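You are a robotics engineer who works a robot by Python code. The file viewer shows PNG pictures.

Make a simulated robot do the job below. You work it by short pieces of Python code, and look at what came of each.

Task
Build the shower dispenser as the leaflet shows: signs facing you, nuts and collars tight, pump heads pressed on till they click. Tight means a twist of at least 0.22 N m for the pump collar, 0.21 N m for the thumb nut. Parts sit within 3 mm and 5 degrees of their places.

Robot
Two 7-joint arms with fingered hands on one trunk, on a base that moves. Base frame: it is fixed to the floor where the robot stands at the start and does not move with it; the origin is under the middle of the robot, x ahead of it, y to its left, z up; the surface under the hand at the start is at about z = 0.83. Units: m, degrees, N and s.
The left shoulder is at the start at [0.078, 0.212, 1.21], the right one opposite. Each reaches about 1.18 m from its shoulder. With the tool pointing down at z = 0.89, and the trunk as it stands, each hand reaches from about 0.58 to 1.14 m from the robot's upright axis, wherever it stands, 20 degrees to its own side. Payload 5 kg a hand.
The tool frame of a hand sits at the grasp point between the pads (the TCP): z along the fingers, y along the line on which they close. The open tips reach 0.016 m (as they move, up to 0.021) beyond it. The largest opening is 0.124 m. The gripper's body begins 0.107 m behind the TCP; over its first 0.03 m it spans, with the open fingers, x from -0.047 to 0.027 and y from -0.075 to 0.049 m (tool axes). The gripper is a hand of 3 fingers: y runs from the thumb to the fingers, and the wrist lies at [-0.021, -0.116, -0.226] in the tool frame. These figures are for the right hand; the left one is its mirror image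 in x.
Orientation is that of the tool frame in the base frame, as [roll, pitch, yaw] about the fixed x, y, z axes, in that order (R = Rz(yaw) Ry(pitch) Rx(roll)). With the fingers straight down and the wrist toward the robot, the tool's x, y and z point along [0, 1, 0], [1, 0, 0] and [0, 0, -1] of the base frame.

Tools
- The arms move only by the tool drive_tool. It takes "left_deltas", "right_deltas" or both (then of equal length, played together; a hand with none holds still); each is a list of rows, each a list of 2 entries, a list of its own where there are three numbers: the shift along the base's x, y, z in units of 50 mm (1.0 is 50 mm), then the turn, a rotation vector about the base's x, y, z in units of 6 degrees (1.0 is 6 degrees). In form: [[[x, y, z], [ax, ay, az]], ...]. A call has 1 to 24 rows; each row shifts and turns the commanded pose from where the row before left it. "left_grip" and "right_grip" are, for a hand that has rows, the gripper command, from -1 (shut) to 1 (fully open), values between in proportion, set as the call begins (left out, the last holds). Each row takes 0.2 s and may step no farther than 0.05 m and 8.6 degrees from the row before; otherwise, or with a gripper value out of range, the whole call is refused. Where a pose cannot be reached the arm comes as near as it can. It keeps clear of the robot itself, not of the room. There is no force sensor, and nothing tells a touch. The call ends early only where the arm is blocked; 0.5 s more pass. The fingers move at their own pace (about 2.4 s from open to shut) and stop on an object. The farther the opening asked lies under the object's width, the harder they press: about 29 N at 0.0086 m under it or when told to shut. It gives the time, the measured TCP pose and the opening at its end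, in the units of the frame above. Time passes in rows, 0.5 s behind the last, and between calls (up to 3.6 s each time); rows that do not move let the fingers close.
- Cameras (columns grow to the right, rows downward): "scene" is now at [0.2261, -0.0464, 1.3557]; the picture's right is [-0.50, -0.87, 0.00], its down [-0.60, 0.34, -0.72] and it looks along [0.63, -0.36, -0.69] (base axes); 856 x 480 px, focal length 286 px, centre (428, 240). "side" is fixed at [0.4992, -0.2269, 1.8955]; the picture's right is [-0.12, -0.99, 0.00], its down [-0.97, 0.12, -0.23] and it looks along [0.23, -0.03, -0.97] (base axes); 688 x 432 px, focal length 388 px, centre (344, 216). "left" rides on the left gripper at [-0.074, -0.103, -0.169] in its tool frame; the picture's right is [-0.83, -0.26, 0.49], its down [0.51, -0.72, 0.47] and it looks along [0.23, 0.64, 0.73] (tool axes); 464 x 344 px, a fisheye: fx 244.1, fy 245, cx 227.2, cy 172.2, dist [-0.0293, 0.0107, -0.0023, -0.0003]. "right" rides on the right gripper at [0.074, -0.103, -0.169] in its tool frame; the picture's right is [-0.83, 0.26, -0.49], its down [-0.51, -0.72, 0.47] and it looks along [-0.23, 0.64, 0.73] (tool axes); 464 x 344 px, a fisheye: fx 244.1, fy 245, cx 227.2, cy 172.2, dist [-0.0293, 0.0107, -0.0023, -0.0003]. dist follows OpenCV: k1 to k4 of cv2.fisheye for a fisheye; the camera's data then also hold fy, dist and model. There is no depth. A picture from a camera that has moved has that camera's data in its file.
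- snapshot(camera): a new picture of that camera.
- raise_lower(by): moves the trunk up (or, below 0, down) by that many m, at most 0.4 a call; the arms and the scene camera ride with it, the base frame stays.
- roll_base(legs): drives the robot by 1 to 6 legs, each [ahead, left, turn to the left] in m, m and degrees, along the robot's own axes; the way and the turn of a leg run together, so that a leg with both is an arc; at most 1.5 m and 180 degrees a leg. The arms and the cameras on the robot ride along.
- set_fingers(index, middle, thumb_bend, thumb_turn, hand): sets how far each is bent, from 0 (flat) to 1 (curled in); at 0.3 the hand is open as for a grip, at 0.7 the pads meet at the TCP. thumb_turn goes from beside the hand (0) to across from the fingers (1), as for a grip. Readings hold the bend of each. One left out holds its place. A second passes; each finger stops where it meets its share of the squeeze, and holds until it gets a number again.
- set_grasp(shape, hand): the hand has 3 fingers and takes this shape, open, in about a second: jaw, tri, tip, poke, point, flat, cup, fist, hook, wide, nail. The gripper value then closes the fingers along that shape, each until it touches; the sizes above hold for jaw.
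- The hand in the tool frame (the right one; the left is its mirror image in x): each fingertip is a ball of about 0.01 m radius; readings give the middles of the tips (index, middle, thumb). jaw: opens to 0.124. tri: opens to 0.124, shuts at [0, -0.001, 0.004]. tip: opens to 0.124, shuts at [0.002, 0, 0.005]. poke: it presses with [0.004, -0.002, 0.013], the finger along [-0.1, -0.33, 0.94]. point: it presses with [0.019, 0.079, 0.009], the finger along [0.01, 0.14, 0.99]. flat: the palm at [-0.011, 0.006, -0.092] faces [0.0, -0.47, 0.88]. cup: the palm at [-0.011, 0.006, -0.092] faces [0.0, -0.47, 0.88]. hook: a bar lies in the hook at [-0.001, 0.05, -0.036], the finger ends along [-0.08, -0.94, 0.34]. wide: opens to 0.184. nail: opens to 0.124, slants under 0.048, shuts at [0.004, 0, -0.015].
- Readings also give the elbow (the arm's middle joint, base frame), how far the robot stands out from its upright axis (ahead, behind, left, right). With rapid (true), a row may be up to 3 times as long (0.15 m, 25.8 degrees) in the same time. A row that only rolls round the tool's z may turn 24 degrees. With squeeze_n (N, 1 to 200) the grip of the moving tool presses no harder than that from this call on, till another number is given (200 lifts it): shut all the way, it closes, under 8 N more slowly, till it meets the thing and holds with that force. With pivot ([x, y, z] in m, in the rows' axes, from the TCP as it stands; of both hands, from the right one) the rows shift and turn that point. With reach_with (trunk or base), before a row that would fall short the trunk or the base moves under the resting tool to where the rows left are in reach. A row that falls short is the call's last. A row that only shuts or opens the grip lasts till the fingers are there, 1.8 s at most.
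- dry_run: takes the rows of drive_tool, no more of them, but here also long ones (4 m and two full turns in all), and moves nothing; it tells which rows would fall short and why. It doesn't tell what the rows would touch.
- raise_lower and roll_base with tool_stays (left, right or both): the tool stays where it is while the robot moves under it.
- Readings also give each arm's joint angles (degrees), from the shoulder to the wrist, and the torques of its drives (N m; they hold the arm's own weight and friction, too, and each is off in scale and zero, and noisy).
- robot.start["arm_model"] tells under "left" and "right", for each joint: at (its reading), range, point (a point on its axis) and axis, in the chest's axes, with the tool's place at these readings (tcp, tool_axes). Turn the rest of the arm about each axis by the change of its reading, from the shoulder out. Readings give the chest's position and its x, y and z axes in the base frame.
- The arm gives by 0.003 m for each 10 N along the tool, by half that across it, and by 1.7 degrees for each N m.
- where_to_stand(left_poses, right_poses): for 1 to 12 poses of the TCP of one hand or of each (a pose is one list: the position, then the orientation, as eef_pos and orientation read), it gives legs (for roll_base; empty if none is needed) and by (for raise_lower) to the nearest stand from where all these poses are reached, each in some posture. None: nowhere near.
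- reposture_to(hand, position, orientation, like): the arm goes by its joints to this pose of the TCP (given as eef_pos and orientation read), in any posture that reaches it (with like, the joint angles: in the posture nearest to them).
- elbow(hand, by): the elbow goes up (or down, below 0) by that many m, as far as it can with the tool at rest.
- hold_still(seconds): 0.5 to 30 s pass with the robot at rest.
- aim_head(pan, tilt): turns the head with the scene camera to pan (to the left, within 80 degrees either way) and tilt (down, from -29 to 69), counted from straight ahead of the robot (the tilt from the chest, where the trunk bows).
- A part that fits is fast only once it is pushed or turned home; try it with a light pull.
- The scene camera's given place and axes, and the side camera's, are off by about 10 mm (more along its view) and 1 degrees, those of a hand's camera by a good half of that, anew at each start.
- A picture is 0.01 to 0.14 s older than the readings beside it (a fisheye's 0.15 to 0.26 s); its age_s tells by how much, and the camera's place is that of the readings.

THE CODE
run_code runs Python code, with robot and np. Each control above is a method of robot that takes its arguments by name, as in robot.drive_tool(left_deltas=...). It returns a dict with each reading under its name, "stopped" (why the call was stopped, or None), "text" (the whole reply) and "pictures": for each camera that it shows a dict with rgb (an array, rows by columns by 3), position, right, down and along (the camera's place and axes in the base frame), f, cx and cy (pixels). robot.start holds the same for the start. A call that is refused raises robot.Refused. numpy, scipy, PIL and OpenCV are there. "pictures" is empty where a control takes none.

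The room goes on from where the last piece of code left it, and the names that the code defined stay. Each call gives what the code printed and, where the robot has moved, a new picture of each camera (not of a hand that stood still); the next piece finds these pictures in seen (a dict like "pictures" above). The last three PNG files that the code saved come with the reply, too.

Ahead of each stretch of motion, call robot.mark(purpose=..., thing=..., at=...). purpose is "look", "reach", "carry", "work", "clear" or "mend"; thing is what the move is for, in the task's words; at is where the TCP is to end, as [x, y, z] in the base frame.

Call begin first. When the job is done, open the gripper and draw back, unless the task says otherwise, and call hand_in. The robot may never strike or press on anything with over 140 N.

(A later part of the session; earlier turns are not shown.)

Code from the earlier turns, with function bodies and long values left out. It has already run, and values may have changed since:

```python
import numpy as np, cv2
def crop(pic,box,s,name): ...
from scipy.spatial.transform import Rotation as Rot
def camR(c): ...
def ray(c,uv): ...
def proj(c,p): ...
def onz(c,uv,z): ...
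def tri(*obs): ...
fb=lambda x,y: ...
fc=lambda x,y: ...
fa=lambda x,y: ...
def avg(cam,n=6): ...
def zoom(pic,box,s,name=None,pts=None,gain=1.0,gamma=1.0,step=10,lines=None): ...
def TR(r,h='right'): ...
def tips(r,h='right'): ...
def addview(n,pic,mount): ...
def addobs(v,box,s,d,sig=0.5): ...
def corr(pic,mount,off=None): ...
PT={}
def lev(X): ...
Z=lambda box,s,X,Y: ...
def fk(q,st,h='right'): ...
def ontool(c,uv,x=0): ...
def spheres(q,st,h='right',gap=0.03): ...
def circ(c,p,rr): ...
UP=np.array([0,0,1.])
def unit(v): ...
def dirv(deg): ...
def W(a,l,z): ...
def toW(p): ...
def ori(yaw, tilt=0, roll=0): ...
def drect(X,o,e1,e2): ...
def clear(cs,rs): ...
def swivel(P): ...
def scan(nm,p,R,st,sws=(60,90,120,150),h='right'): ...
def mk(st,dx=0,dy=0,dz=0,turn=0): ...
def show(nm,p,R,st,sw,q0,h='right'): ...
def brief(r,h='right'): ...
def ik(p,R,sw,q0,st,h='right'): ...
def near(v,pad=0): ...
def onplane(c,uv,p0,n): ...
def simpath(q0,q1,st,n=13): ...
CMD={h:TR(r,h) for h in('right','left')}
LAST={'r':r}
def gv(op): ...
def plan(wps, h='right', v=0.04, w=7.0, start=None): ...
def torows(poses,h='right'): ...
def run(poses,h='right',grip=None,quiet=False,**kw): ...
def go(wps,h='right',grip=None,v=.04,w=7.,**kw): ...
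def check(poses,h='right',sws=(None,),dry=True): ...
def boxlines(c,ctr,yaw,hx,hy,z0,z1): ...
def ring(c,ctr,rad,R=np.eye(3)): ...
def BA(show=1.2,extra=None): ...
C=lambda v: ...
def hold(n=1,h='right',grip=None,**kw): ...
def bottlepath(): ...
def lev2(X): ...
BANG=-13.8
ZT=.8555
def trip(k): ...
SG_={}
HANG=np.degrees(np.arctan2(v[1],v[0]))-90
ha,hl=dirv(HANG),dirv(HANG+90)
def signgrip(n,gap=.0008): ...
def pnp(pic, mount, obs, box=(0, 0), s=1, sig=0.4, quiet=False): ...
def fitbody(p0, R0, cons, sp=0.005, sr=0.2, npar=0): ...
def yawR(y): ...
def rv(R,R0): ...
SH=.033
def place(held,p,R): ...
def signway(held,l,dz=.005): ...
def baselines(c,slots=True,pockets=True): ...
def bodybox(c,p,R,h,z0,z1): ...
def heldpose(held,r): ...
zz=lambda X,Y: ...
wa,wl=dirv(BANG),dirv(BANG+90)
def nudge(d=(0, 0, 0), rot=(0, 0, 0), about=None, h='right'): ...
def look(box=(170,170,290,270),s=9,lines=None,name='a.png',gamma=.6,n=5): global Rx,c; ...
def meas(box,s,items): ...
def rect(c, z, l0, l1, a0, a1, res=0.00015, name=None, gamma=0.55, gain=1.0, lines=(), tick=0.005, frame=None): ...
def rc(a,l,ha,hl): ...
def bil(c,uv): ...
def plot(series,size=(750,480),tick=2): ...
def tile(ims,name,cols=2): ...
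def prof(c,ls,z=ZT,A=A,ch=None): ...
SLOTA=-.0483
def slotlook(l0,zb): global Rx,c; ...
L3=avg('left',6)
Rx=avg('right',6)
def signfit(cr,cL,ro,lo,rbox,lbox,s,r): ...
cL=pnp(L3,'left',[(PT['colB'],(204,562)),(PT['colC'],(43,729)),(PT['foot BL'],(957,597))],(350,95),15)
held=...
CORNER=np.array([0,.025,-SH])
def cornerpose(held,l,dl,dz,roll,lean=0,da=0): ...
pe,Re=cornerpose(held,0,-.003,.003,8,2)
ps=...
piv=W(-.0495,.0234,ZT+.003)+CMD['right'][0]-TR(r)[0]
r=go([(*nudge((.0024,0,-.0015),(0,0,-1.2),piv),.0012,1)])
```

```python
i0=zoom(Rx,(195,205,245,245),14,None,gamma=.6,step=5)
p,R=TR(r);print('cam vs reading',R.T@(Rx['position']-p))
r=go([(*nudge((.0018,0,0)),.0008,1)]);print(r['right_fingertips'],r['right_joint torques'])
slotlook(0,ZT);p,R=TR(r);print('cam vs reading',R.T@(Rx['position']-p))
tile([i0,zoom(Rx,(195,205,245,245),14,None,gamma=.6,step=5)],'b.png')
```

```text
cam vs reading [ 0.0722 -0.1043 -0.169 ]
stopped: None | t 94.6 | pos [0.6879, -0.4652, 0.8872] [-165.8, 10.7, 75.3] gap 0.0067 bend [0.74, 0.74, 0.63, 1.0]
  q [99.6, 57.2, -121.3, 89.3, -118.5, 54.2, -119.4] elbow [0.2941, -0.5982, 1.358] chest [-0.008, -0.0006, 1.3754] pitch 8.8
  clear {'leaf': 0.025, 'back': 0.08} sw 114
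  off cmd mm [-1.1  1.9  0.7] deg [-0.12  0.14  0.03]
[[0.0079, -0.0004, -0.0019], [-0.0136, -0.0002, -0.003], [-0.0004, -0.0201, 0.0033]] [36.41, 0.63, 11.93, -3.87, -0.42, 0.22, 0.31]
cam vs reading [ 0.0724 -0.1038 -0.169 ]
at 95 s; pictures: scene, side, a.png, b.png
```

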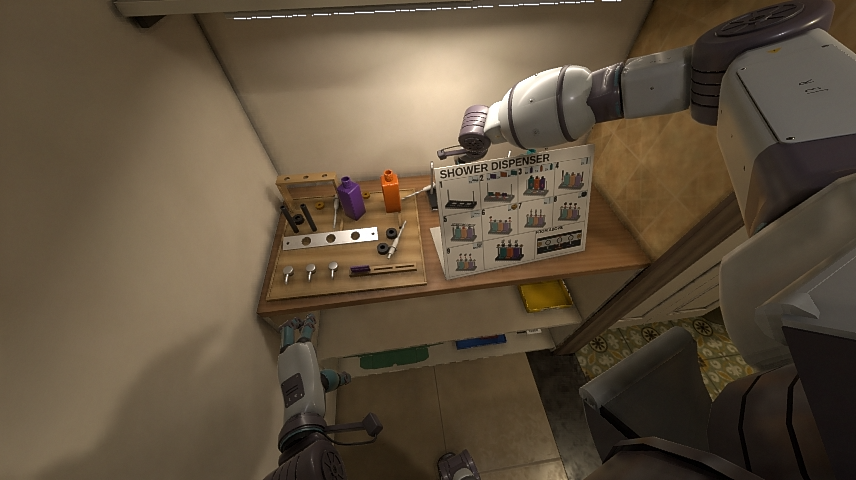

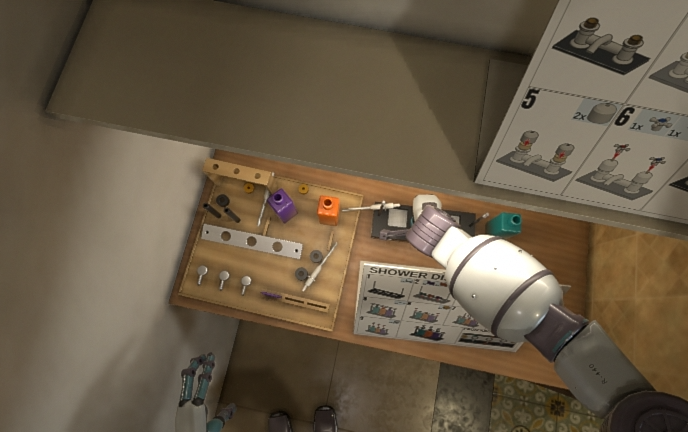

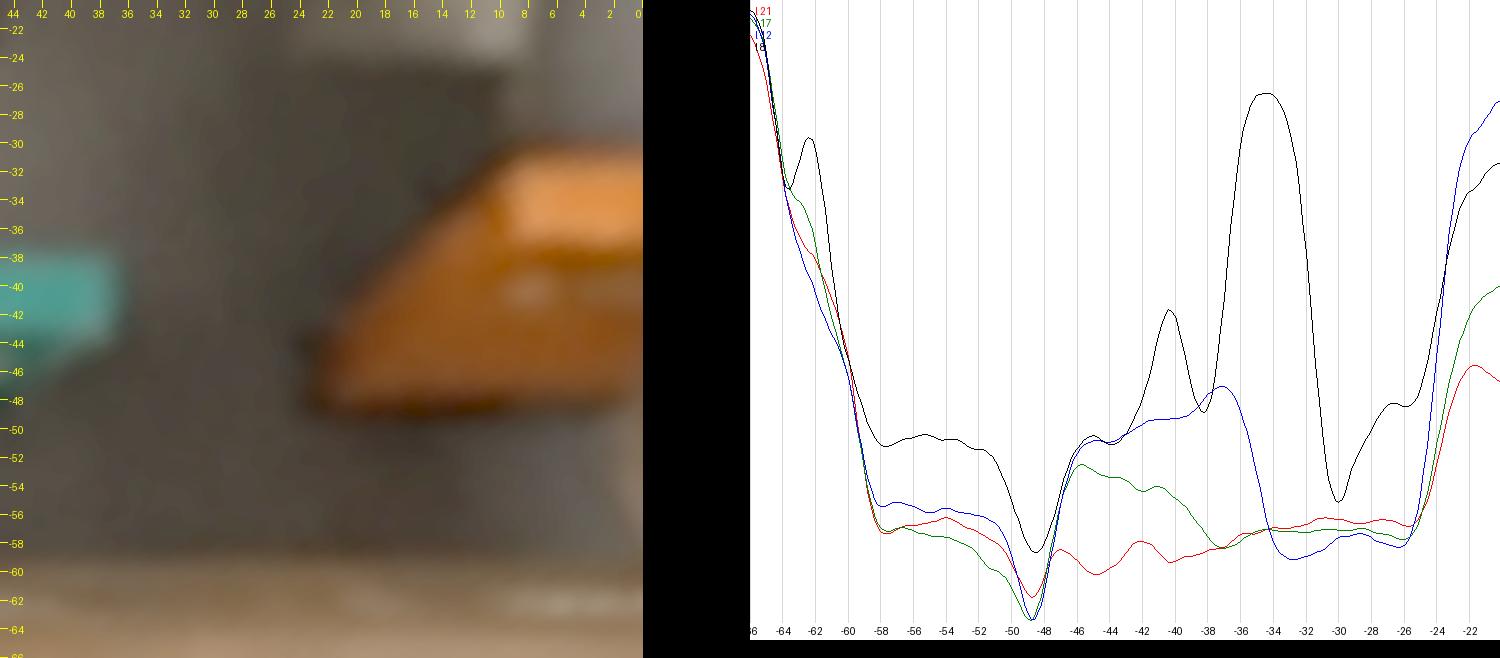

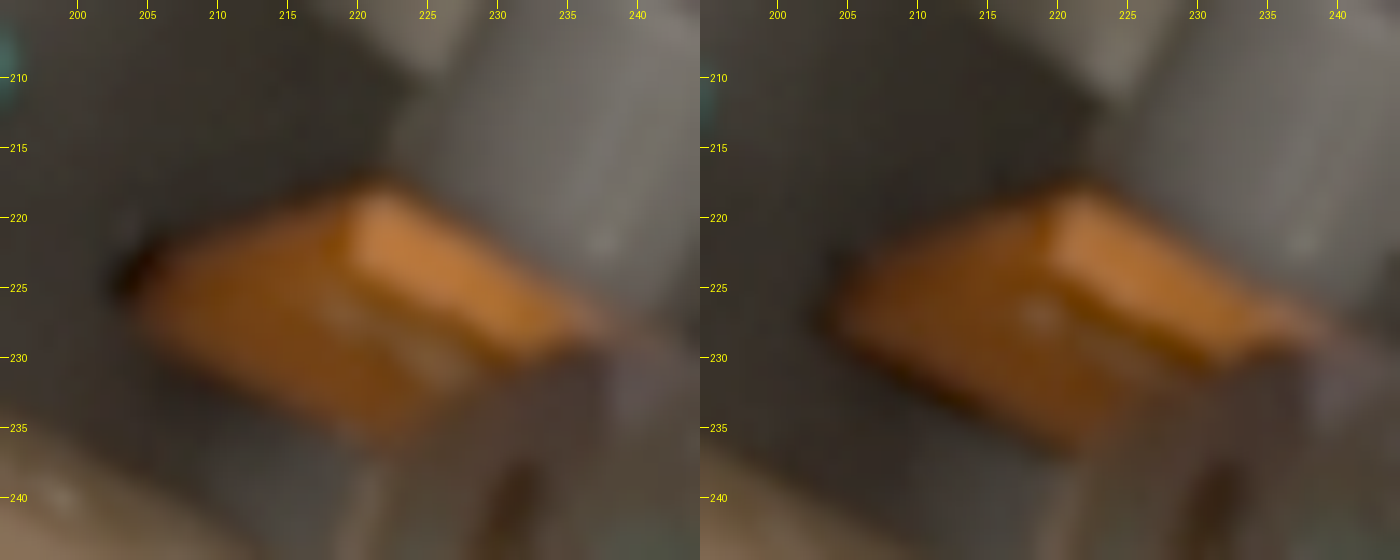

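```python
r=go([(*nudge((-.0001,-.0002,-.0055)),.0015,1)]);print(r['right_fingertips'],r['right_joint torques'])
i0=zoom(Rx,(195,205,245,245),14,None,gamma=.6,step=5)
slotlook(0,ZT)
tile([i0,zoom(Rx,(195,205,245,245),14,None,gamma=.6,step=5)],'b.png')
```

```text
stopped: None | t 95.9 | pos [0.6883, -0.466, 0.881] [-165.8, 10.7, 75.3] gap 0.0067 bend [0.74, 0.74, 0.63, 1.0]
  q [99.0, 56.9, -121.3, 88.9, -118.7, 53.8, -119.3] elbow [0.2969, -0.597, 1.3573] chest [-0.0082, -0.0007, 1.3755] pitch 8.7
  clear {'leaf': 0.022, 'back': 0.08, 'top': 0.098} sw 114
  off cmd mm [-0.5  1.3  0. ] deg [-0.12  0.14  0.03]
[[0.0079, -0.0004, -0.0019], [-0.0136, -0.0002, -0.003], [-0.0004, -0.0201, 0.0033]] [36.69, -0.6, 11.26, -2.95, -0.44, 0.13, 0.48]
at 96 s; pictures: scene, right, side, a.png, b.png
```

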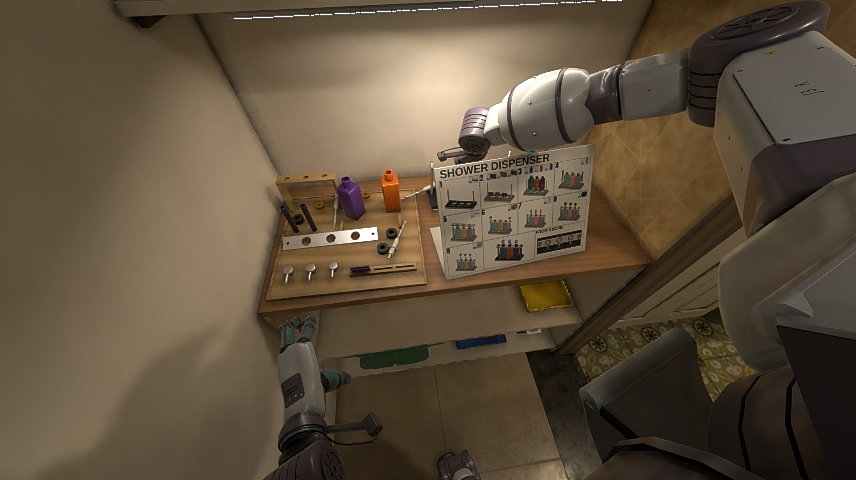

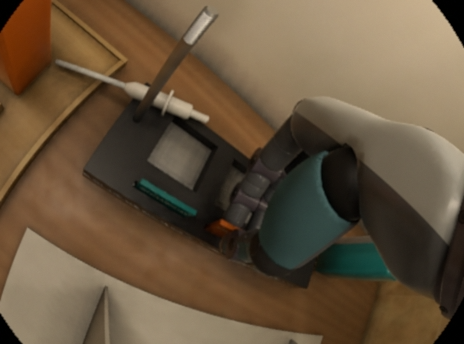

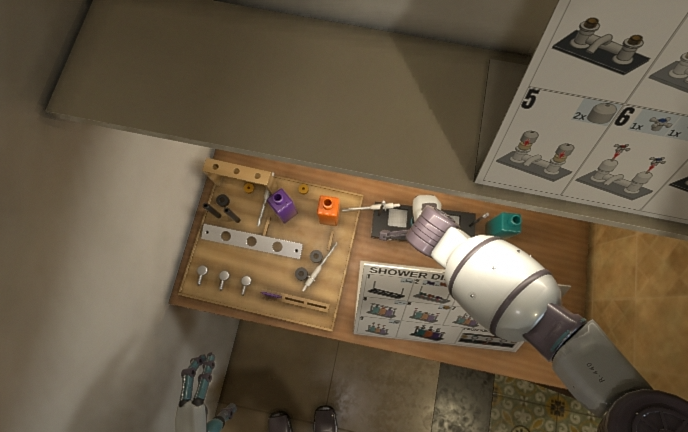

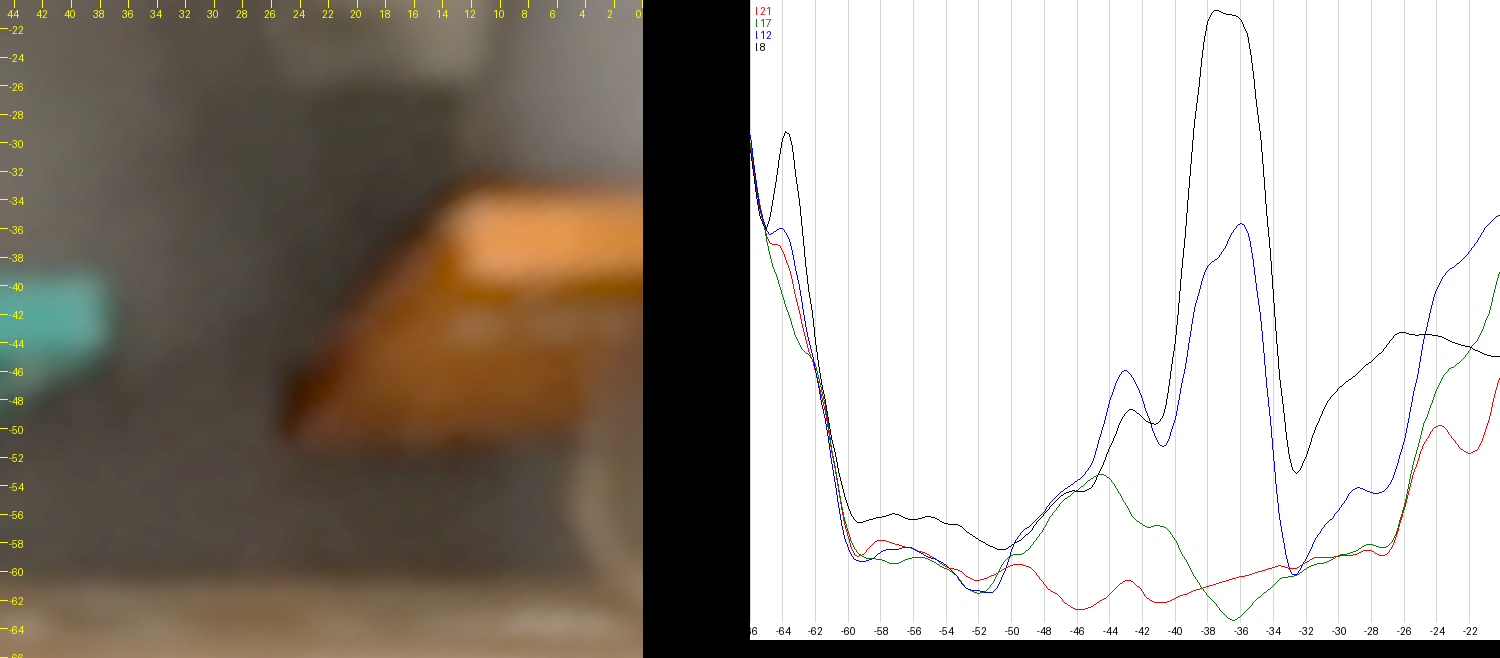

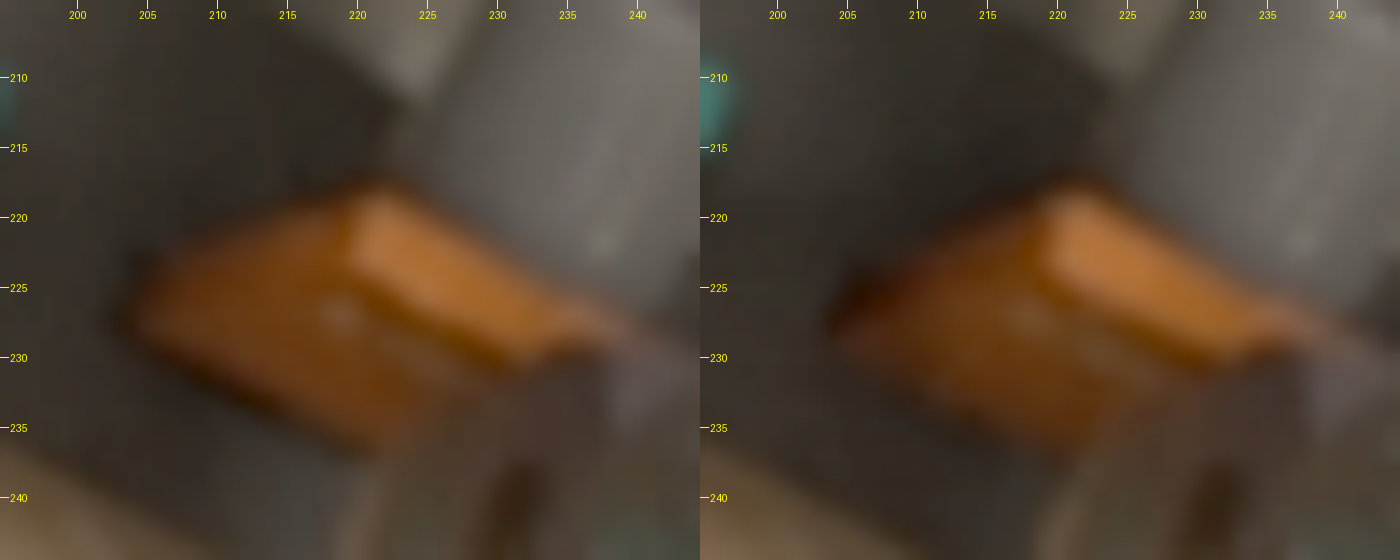

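```python
piv=W(-.048,.025,ZT)+CMD['right'][0]-TR(r)[0]
r=go([(*nudge((-.0002,.0013,0)),.0008),(*nudge((-.0003,.0013,-.0003),(6,0,0),piv),.002,2),(*nudge((-.0003,.0007,-.0035),(8,0,0),piv),.002,2)]);print(r['right_fingertips'],r['right_joint torques'])
i0=zoom(Rx,(195,205,245,245),14,None,gamma=.6,step=5)
slotlook(0,ZT)
tile([i0,zoom(Rx,(195,205,245,245),14,None,gamma=.6,step=5)],'b.png')
```

```text
stopped: None | t 98.3 | pos [0.687, -0.4684, 0.875] [-165.6, 2.7, 75.1] gap 0.0067 bend [0.74, 0.74, 0.63, 1.0]
  q [97.2, 59.8, -119.3, 87.7, -113.4, 46.7, -123.2] elbow [0.2792, -0.6098, 1.3484] chest [-0.0081, -0.0007, 1.3754] pitch 8.7
  clear {'leaf': 0.021, 'back': 0.079, 'top': 0.093} sw 113
  off cmd mm [-0.9  1.4  0.2] deg [-0.1   0.21 -0.17]
[[0.0079, -0.0004, -0.0019], [-0.0136, -0.0002, -0.003], [-0.0004, -0.0201, 0.0033]] [35.98, 0.21, 11.38, -2.55, -0.18, 0.06, 0.34]
at 98 s; pictures: scene, right, side, a.png, b.png
```

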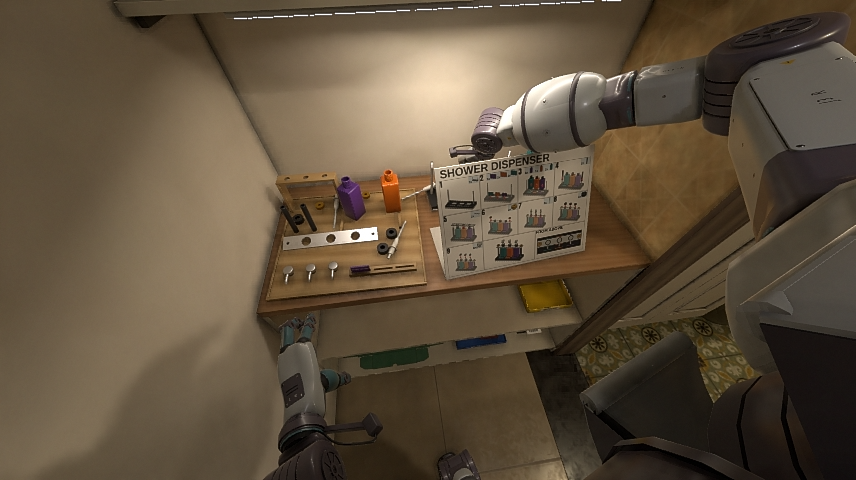

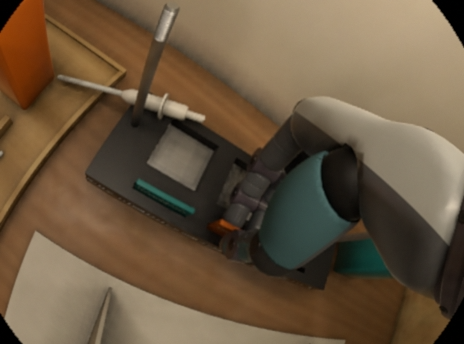

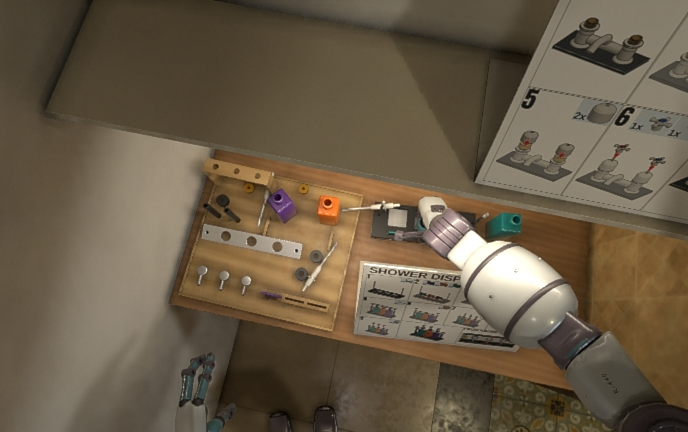

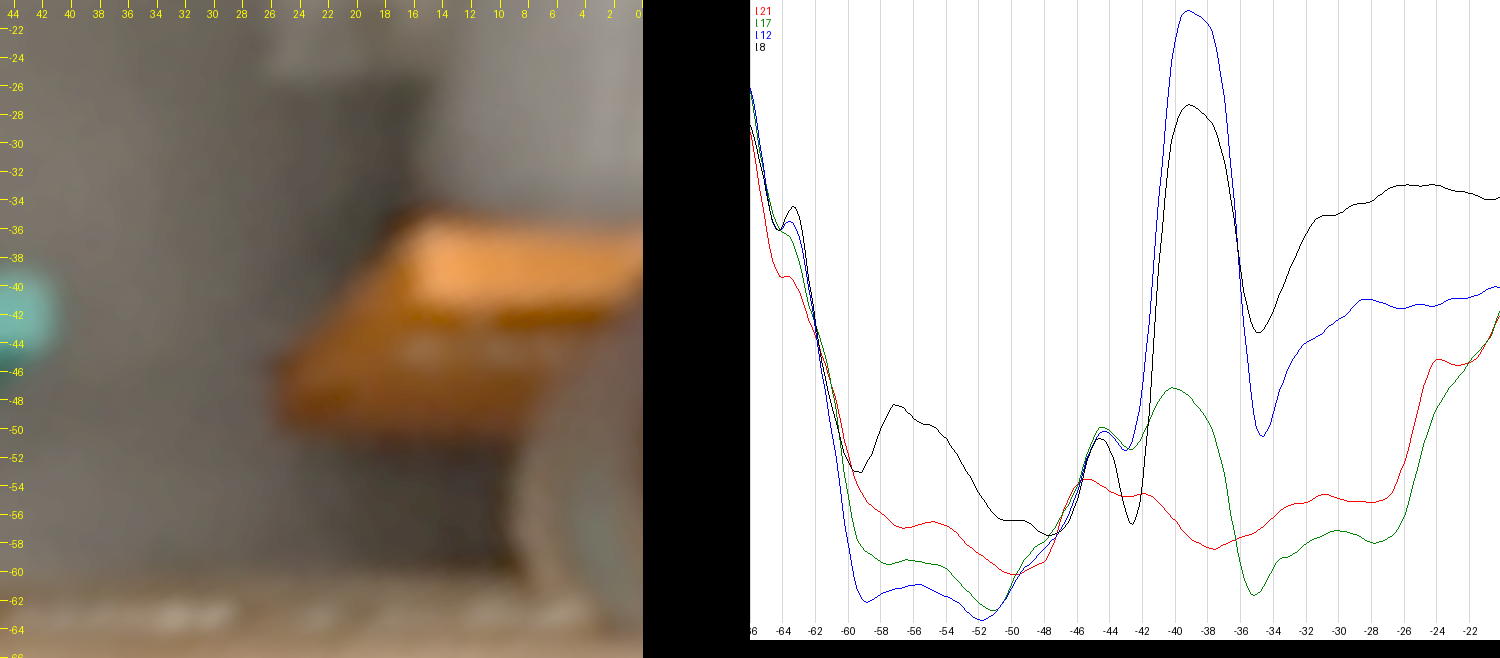

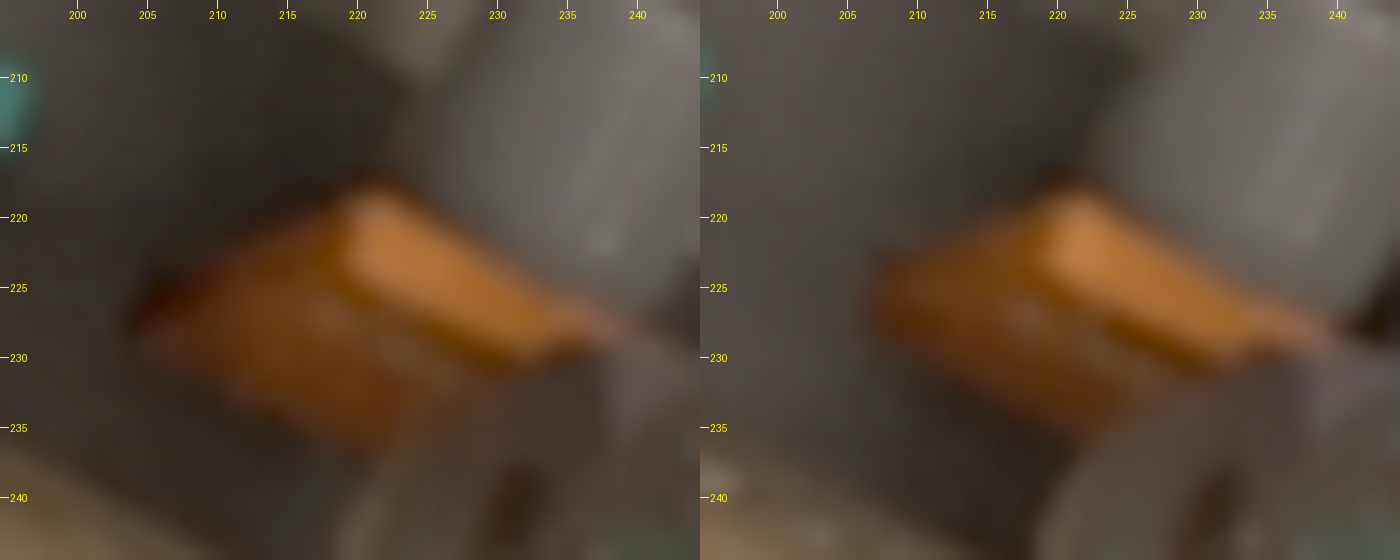

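```python
r=go([(*nudge((0,0,-.002)),.0015)],quiet=True)
robot.mark(purpose="clear",thing="orange sign",at=(CMD['right'][0]+UP*.03).tolist())
r=robot.set_fingers(index=.725,middle=.725,thumb_bend=.6,hand='right');LAST['r']=r
Rs=ori(HANG,-18);g=signgrip('P',.0015)+UP*.0005
robot.mark(purpose="reach",thing="purple sign",at=g.tolist())
ps=plan([(*nudge((.001,0,.006)),.004),(W(-.038,.01,.95),ori(BANG,-15),.03),(W(-.04,.07,1.015),ori(BANG,-15)),(W(-.05,.16,1.02),ori(BANG,-15)),(W(-.085,.26,1.02),ori(BANG,-15)),(W(-.19,.36,.96),Rs),(g+ha*.007+UP*.03,Rs,.03)]);check(ps)
r=run(ps)
r=robot.set_fingers(index=.748,middle=.748,thumb_bend=.52,hand='right');LAST['r']=r;print(r['right_bend'],r['right_fingertips'])
look((160,170,300,290),7,lambda c:boxlines(c,SG_['P'],HANG,.0025,.025,.851,.8733))
Dx=avg('side',6);zoom(Dx,(365,195,485,255),9,'b.png',gamma=.7)
```

```text
check sw None n 20 end q [  96.   33. -116.  108. -122.   69.  -74.] sw 106 err 0.0 {'leaf': (0.021, 0), 'shelf': (0.041, 8), 'back': (0.078, 1)}
  dry: every row is in reach
stopped: None | t 104.7 | pos [0.5908, -0.0554, 0.8931] [-161.8, 0.1, 70.1] gap 0.0171 bend [0.72, 0.72, 0.6, 1.0]
  q [95.6, 32.7, -115.4, 107.6, -121.3, 69.2, -74.3] elbow [0.4297, -0.4415, 1.3346] chest [-0.0084, -0.0005, 1.3758] pitch 8.6
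  clear {'leaf': 0.091} sw 106
  off cmd mm [-1.   1.2  0.2] deg [-0.03  0.22  0.01]
[0.74, 0.74, 0.6, 1.0] [[0.0079, -0.0013, -0.0027], [-0.0153, -0.0001, -0.0045], [-0.0037, -0.0401, 0.004]]
at 106 s; pictures: scene, right, side, a.png, b.png
```

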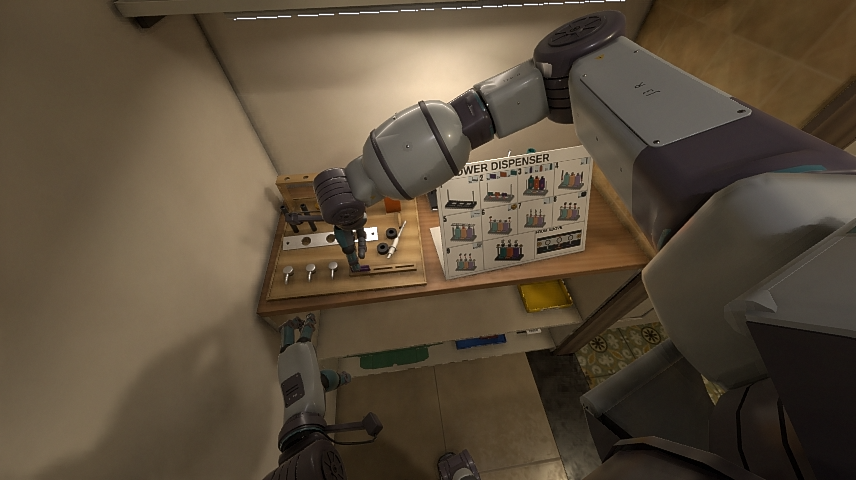

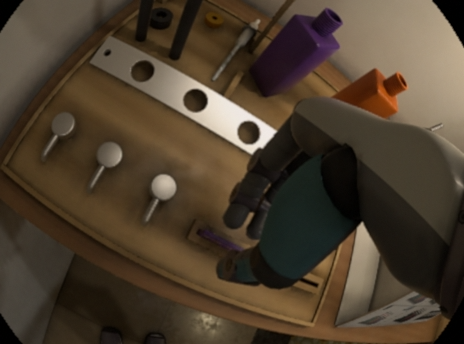

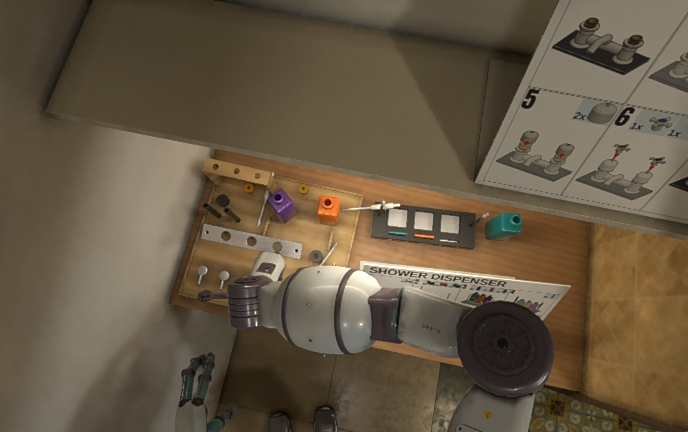

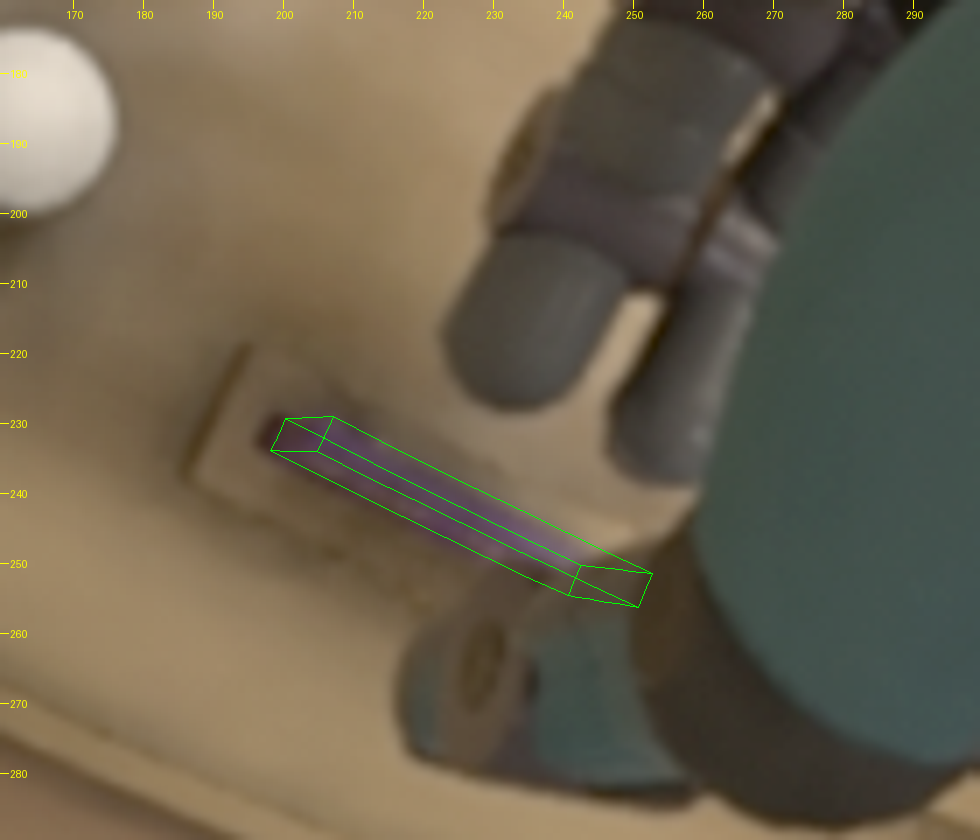

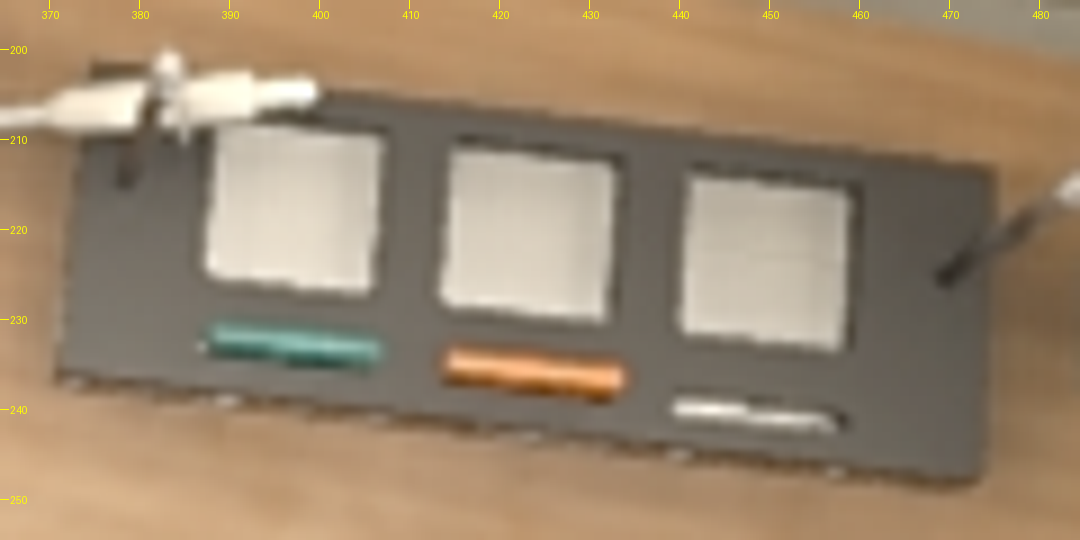

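```python
g=g+hl*.001
r=go([(g+ha*.006,Rs,.012),(g,Rs,.004)],quiet=True)
print(r['right_fingertips'],(tips(r)-SG_['P'])@ha,tips(r)[:,2])
r=robot.set_fingers(thumb_bend=.8,hand='right');LAST['r']=r;print(r['right_bend'],r['right_fingertips'])
robot.mark(purpose="carry",thing="purple sign",at=W(-.04,-.072,.875).tolist())
r=go([(CMD['right'][0]+UP*.016,Rs,.008),(CMD['right'][0]+UP*.05,Rs,.02)])
print(r['right_fingertips'])
L3=avg('left',6);Rx=avg('right',6)
zoom(L3,(285,105,375,160),13,'a.png',gamma=.6,step=5)
zoom(Rx,(190,200,260,260),13,'b.png',gamma=.55,step=5)
```

```text
[[0.0079, -0.0013, -0.0027], [-0.0153, -0.0001, -0.0045], [-0.0037, -0.0401, 0.004]] [ 0.0128  0.0145 -0.0262] [0.8667 0.868  0.8724]
[0.74, 0.74, 0.62, 1.0] [[0.008, -0.0012, -0.0017], [-0.014, -0.0008, -0.0029], [-0.0009, -0.0212, 0.0036]]
stopped: None | t 109.8 | pos [0.5835, -0.0521, 0.914] [-161.8, 0.0, 70.1] gap 0.0069 bend [0.74, 0.74, 0.62, 1.0]
  q [97.3, 33.1, -115.1, 109.7, -120.2, 70.4, -73.7] elbow [0.4281, -0.445, 1.3476] chest [-0.0084, -0.0007, 1.3758] pitch 8.7
  clear {} sw 106
  off cmd mm [-2.1  1.2  1.1] deg [0.07 0.19 0.01]
[[0.008, -0.0012, -0.0017], [-0.014, -0.0008, -0.0029], [-0.0009, -0.0212, 0.0036]]
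at 110 s; pictures: scene, right, side, a.png, b.png
```

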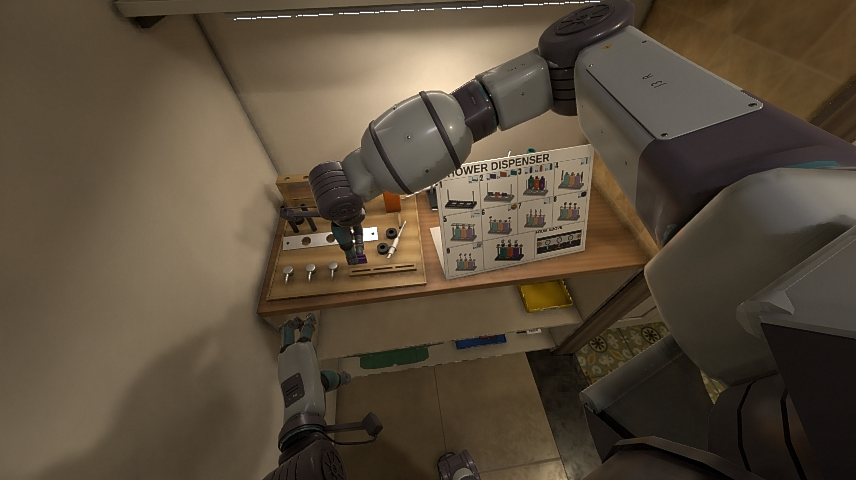

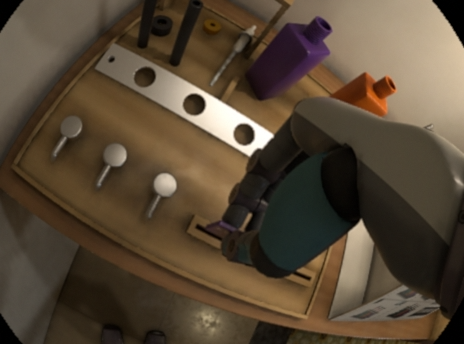

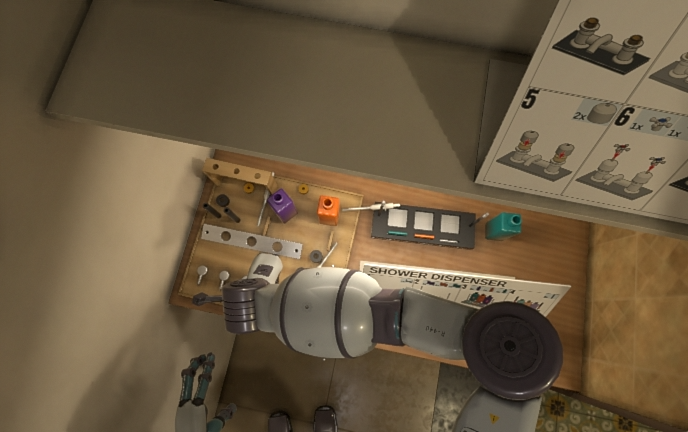

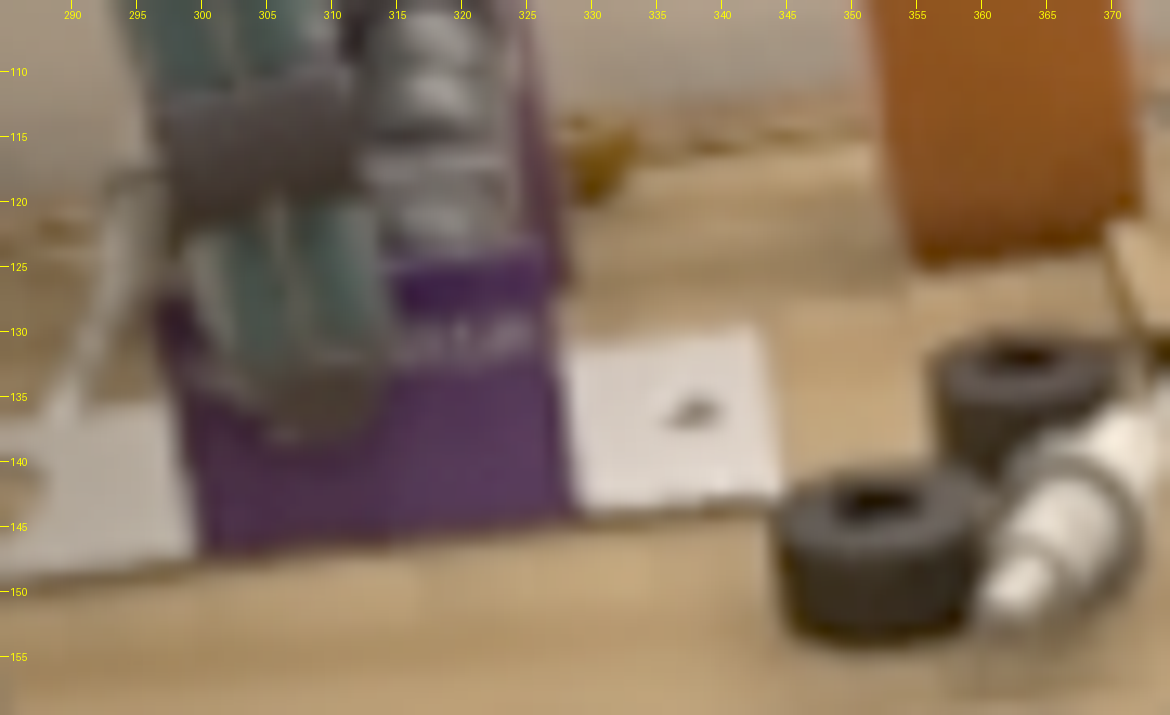

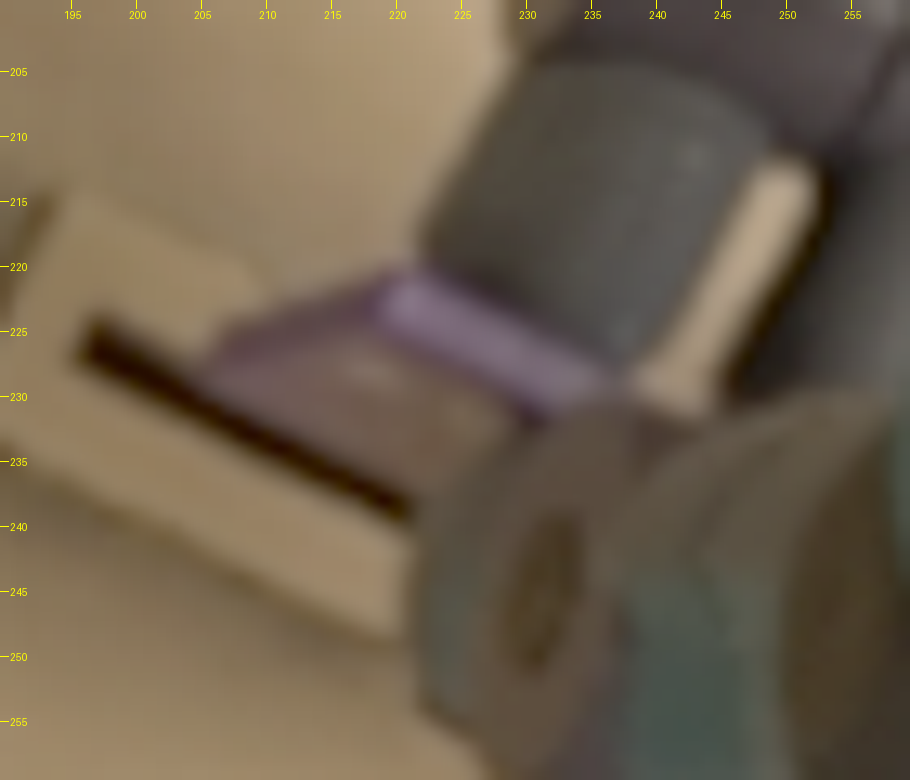

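```python
cL=pnp(L3,'left',[(PT['colB'],(1020,358)),(PT['colC'],(872,504)),(PT['plate hR'],(694,413))],(285,105),13)
held=signfit(corr(Rx,'right'),cL,[('TBL',(408,268)),('TFL',(376,322)),('TFL TFR',(530,408)),('TBL TBR',(600,362)),('BFL',(194,384)),('BBL',(221,330)),('BFL BFR',(400,492))],[('TFL',(152,300)),('TFR',(545,252)),('BFR',(580,518)),('BFL',(201,560))],(190,200),(285,105),13,r)
pe,Re=cornerpose(held,-.072,-.003,.0025,8,2,.0025)
ps=plan([(W(-.16,.33,.985),Re),(W(-.08,.245,1.02),Re),(W(-.045,.15,1.02),Re),(W(-.036,.04,1.005),Re),(pe+UP*.05-wa*.003,Re,.035),(pe,Re,.015)]);check(ps);print(Rot.from_matrix(Re).as_euler('xyz',degrees=True))
r=run(ps);print(r['right_fingertips'],r['right_joint torques'])
slotlook(-.072,ZT)
```

```text
pnp [ 0.2 -0.1 -0.2] [ 0.04  0.09 -0.02] res [-0.1 -0.1  0.3 -0.1 -0.1  0.1]
fit res px [-0.2 -0.5  0.1  0.3  0.1 -0.3  0.   0.  -0.1 -0.1 -0.  -0.2 -0.5  0.1  0.3  0.1 -0.3  0.   0.  -0.1 -0.1 -0.  -0.2 -0.5  0.1  0.3  0.1 -0.3  0.
  0.  -0.1 -0.1 -0.   0.  -0.3  0.7 -0.3  1.   0.1 -0.2 -0.3] par [0.]
sign top [ 0.5725 -0.054   0.9192] turn about a,l,z [ 0.3  6.1 -0.4] in tool [-0.0056 -0.0108 -0.0019]
check sw None n 20 end q [ 101.   63. -123.   87. -114.   48. -129.] sw 115 err 0.0 {'leaf': (0.026, 19), 'shelf': (0.036, 8), 'back': (0.074, 19)}
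  dry: every row is in reach
[-165.8345    8.3504   76.929 ]
stopped: None | t 114.2 | pos [0.6698, -0.5344, 0.8906] [-165.7, 8.6, 76.6] gap 0.0068 bend [0.74, 0.74, 0.62, 1.0]
  q [101.0, 63.1, -122.6, 87.5, -114.4, 48.8, -128.9] elbow [0.2548, -0.6272, 1.3622] chest [-0.008, -0.0001, 1.3752] pitch 8.9
  clear {'leaf': 0.027, 'back': 0.076} sw 115
  off cmd mm [-1.8  2.2  1.7] deg [-0.21  0.19 -0.35]
[[0.0082, -0.0019, -0.0011], [-0.014, -0.0008, -0.0029], [-0.0009, -0.0212, 0.0036]] [33.4, -2.44, 11.27, -3.61, -0.27, -0.02, 0.39]
at 114 s; pictures: scene, right, side, a.png
```

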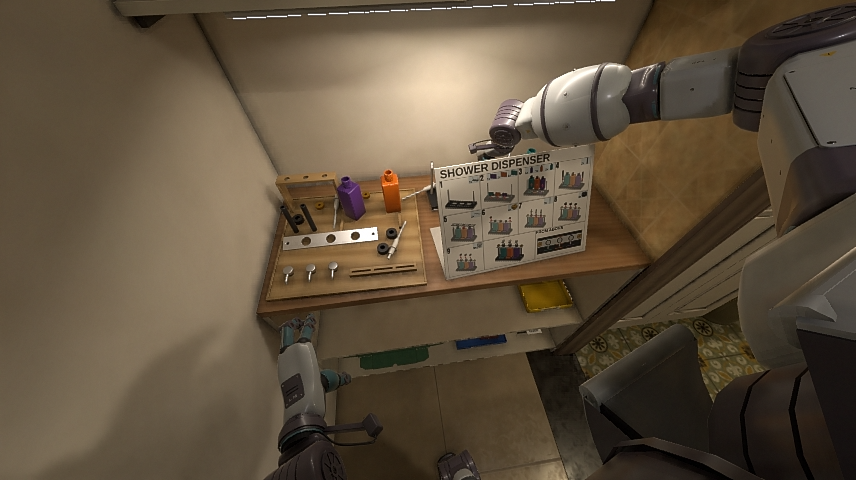

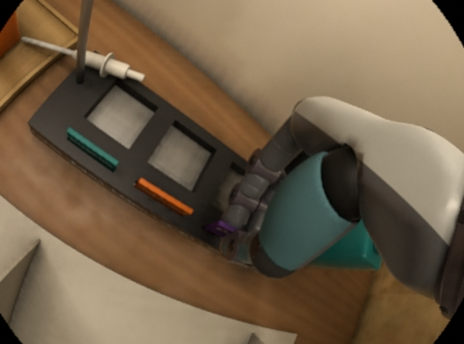

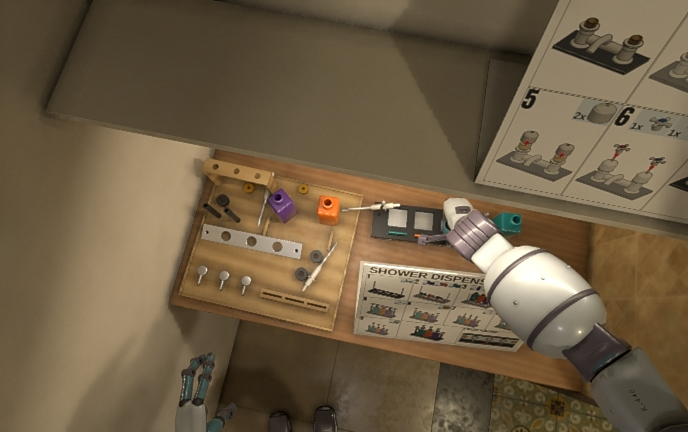

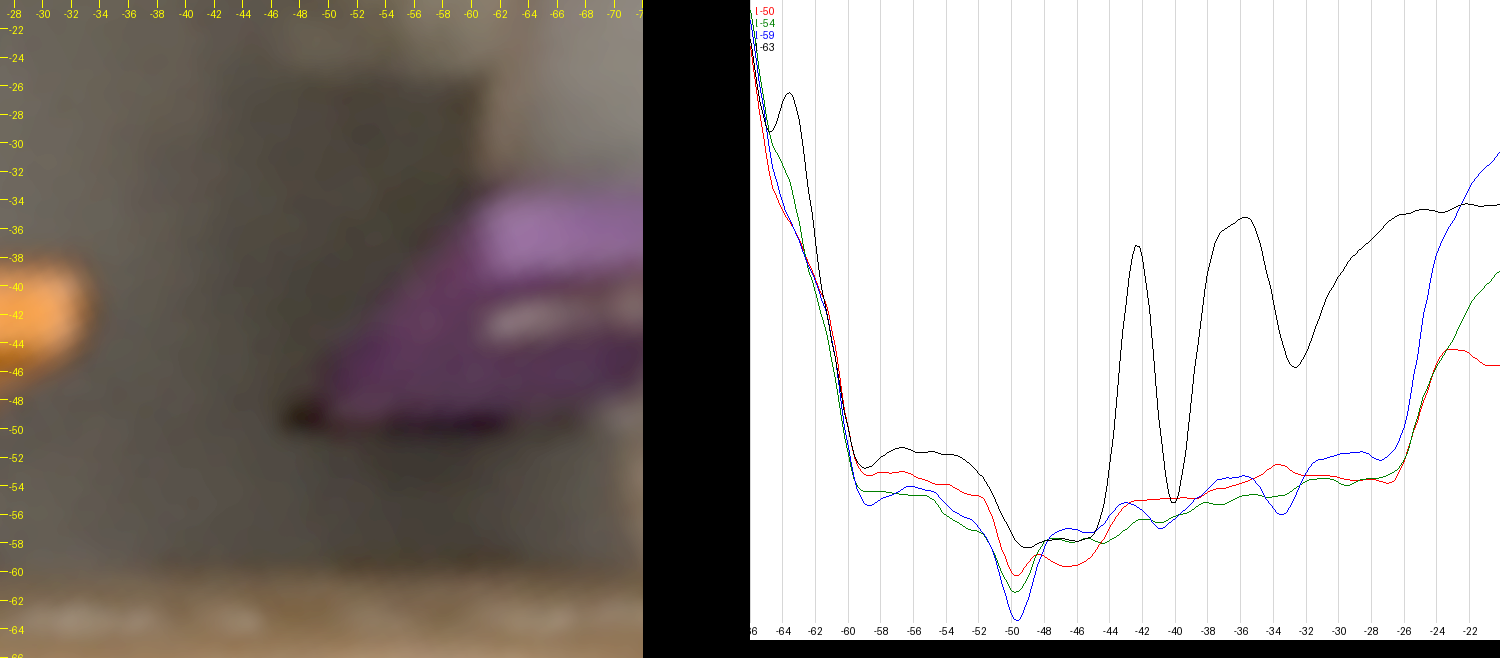

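```python
import inspect
print(CMD)
robot.mark(purpose='carry',thing='purple sign',at=[0.670,-0.534,0.872])
piv=W(-.048,-.072+.025,ZT+.003)
nudge((.0009,-.0003,-.0015),(0,0,-1),piv)
slotlook(-.072,ZT)
```

```text
{'right': (array([ 0.6716, -0.5366,  0.8889]), array([[ 0.2238,  0.9364, -0.2702],
       [ 0.9638, -0.2539, -0.0818],
       [-0.1452, -0.2421, -0.9593]])), 'left': (array([0.3789, 0.0739, 0.9141]), array([[-0.08  ,  0.8597,  0.5045],
       [ 0.953 ,  0.2144, -0.2142],
       [-0.2924,  0.4636, -0.8364]]))}
at 114 s; pictures: a.png
```

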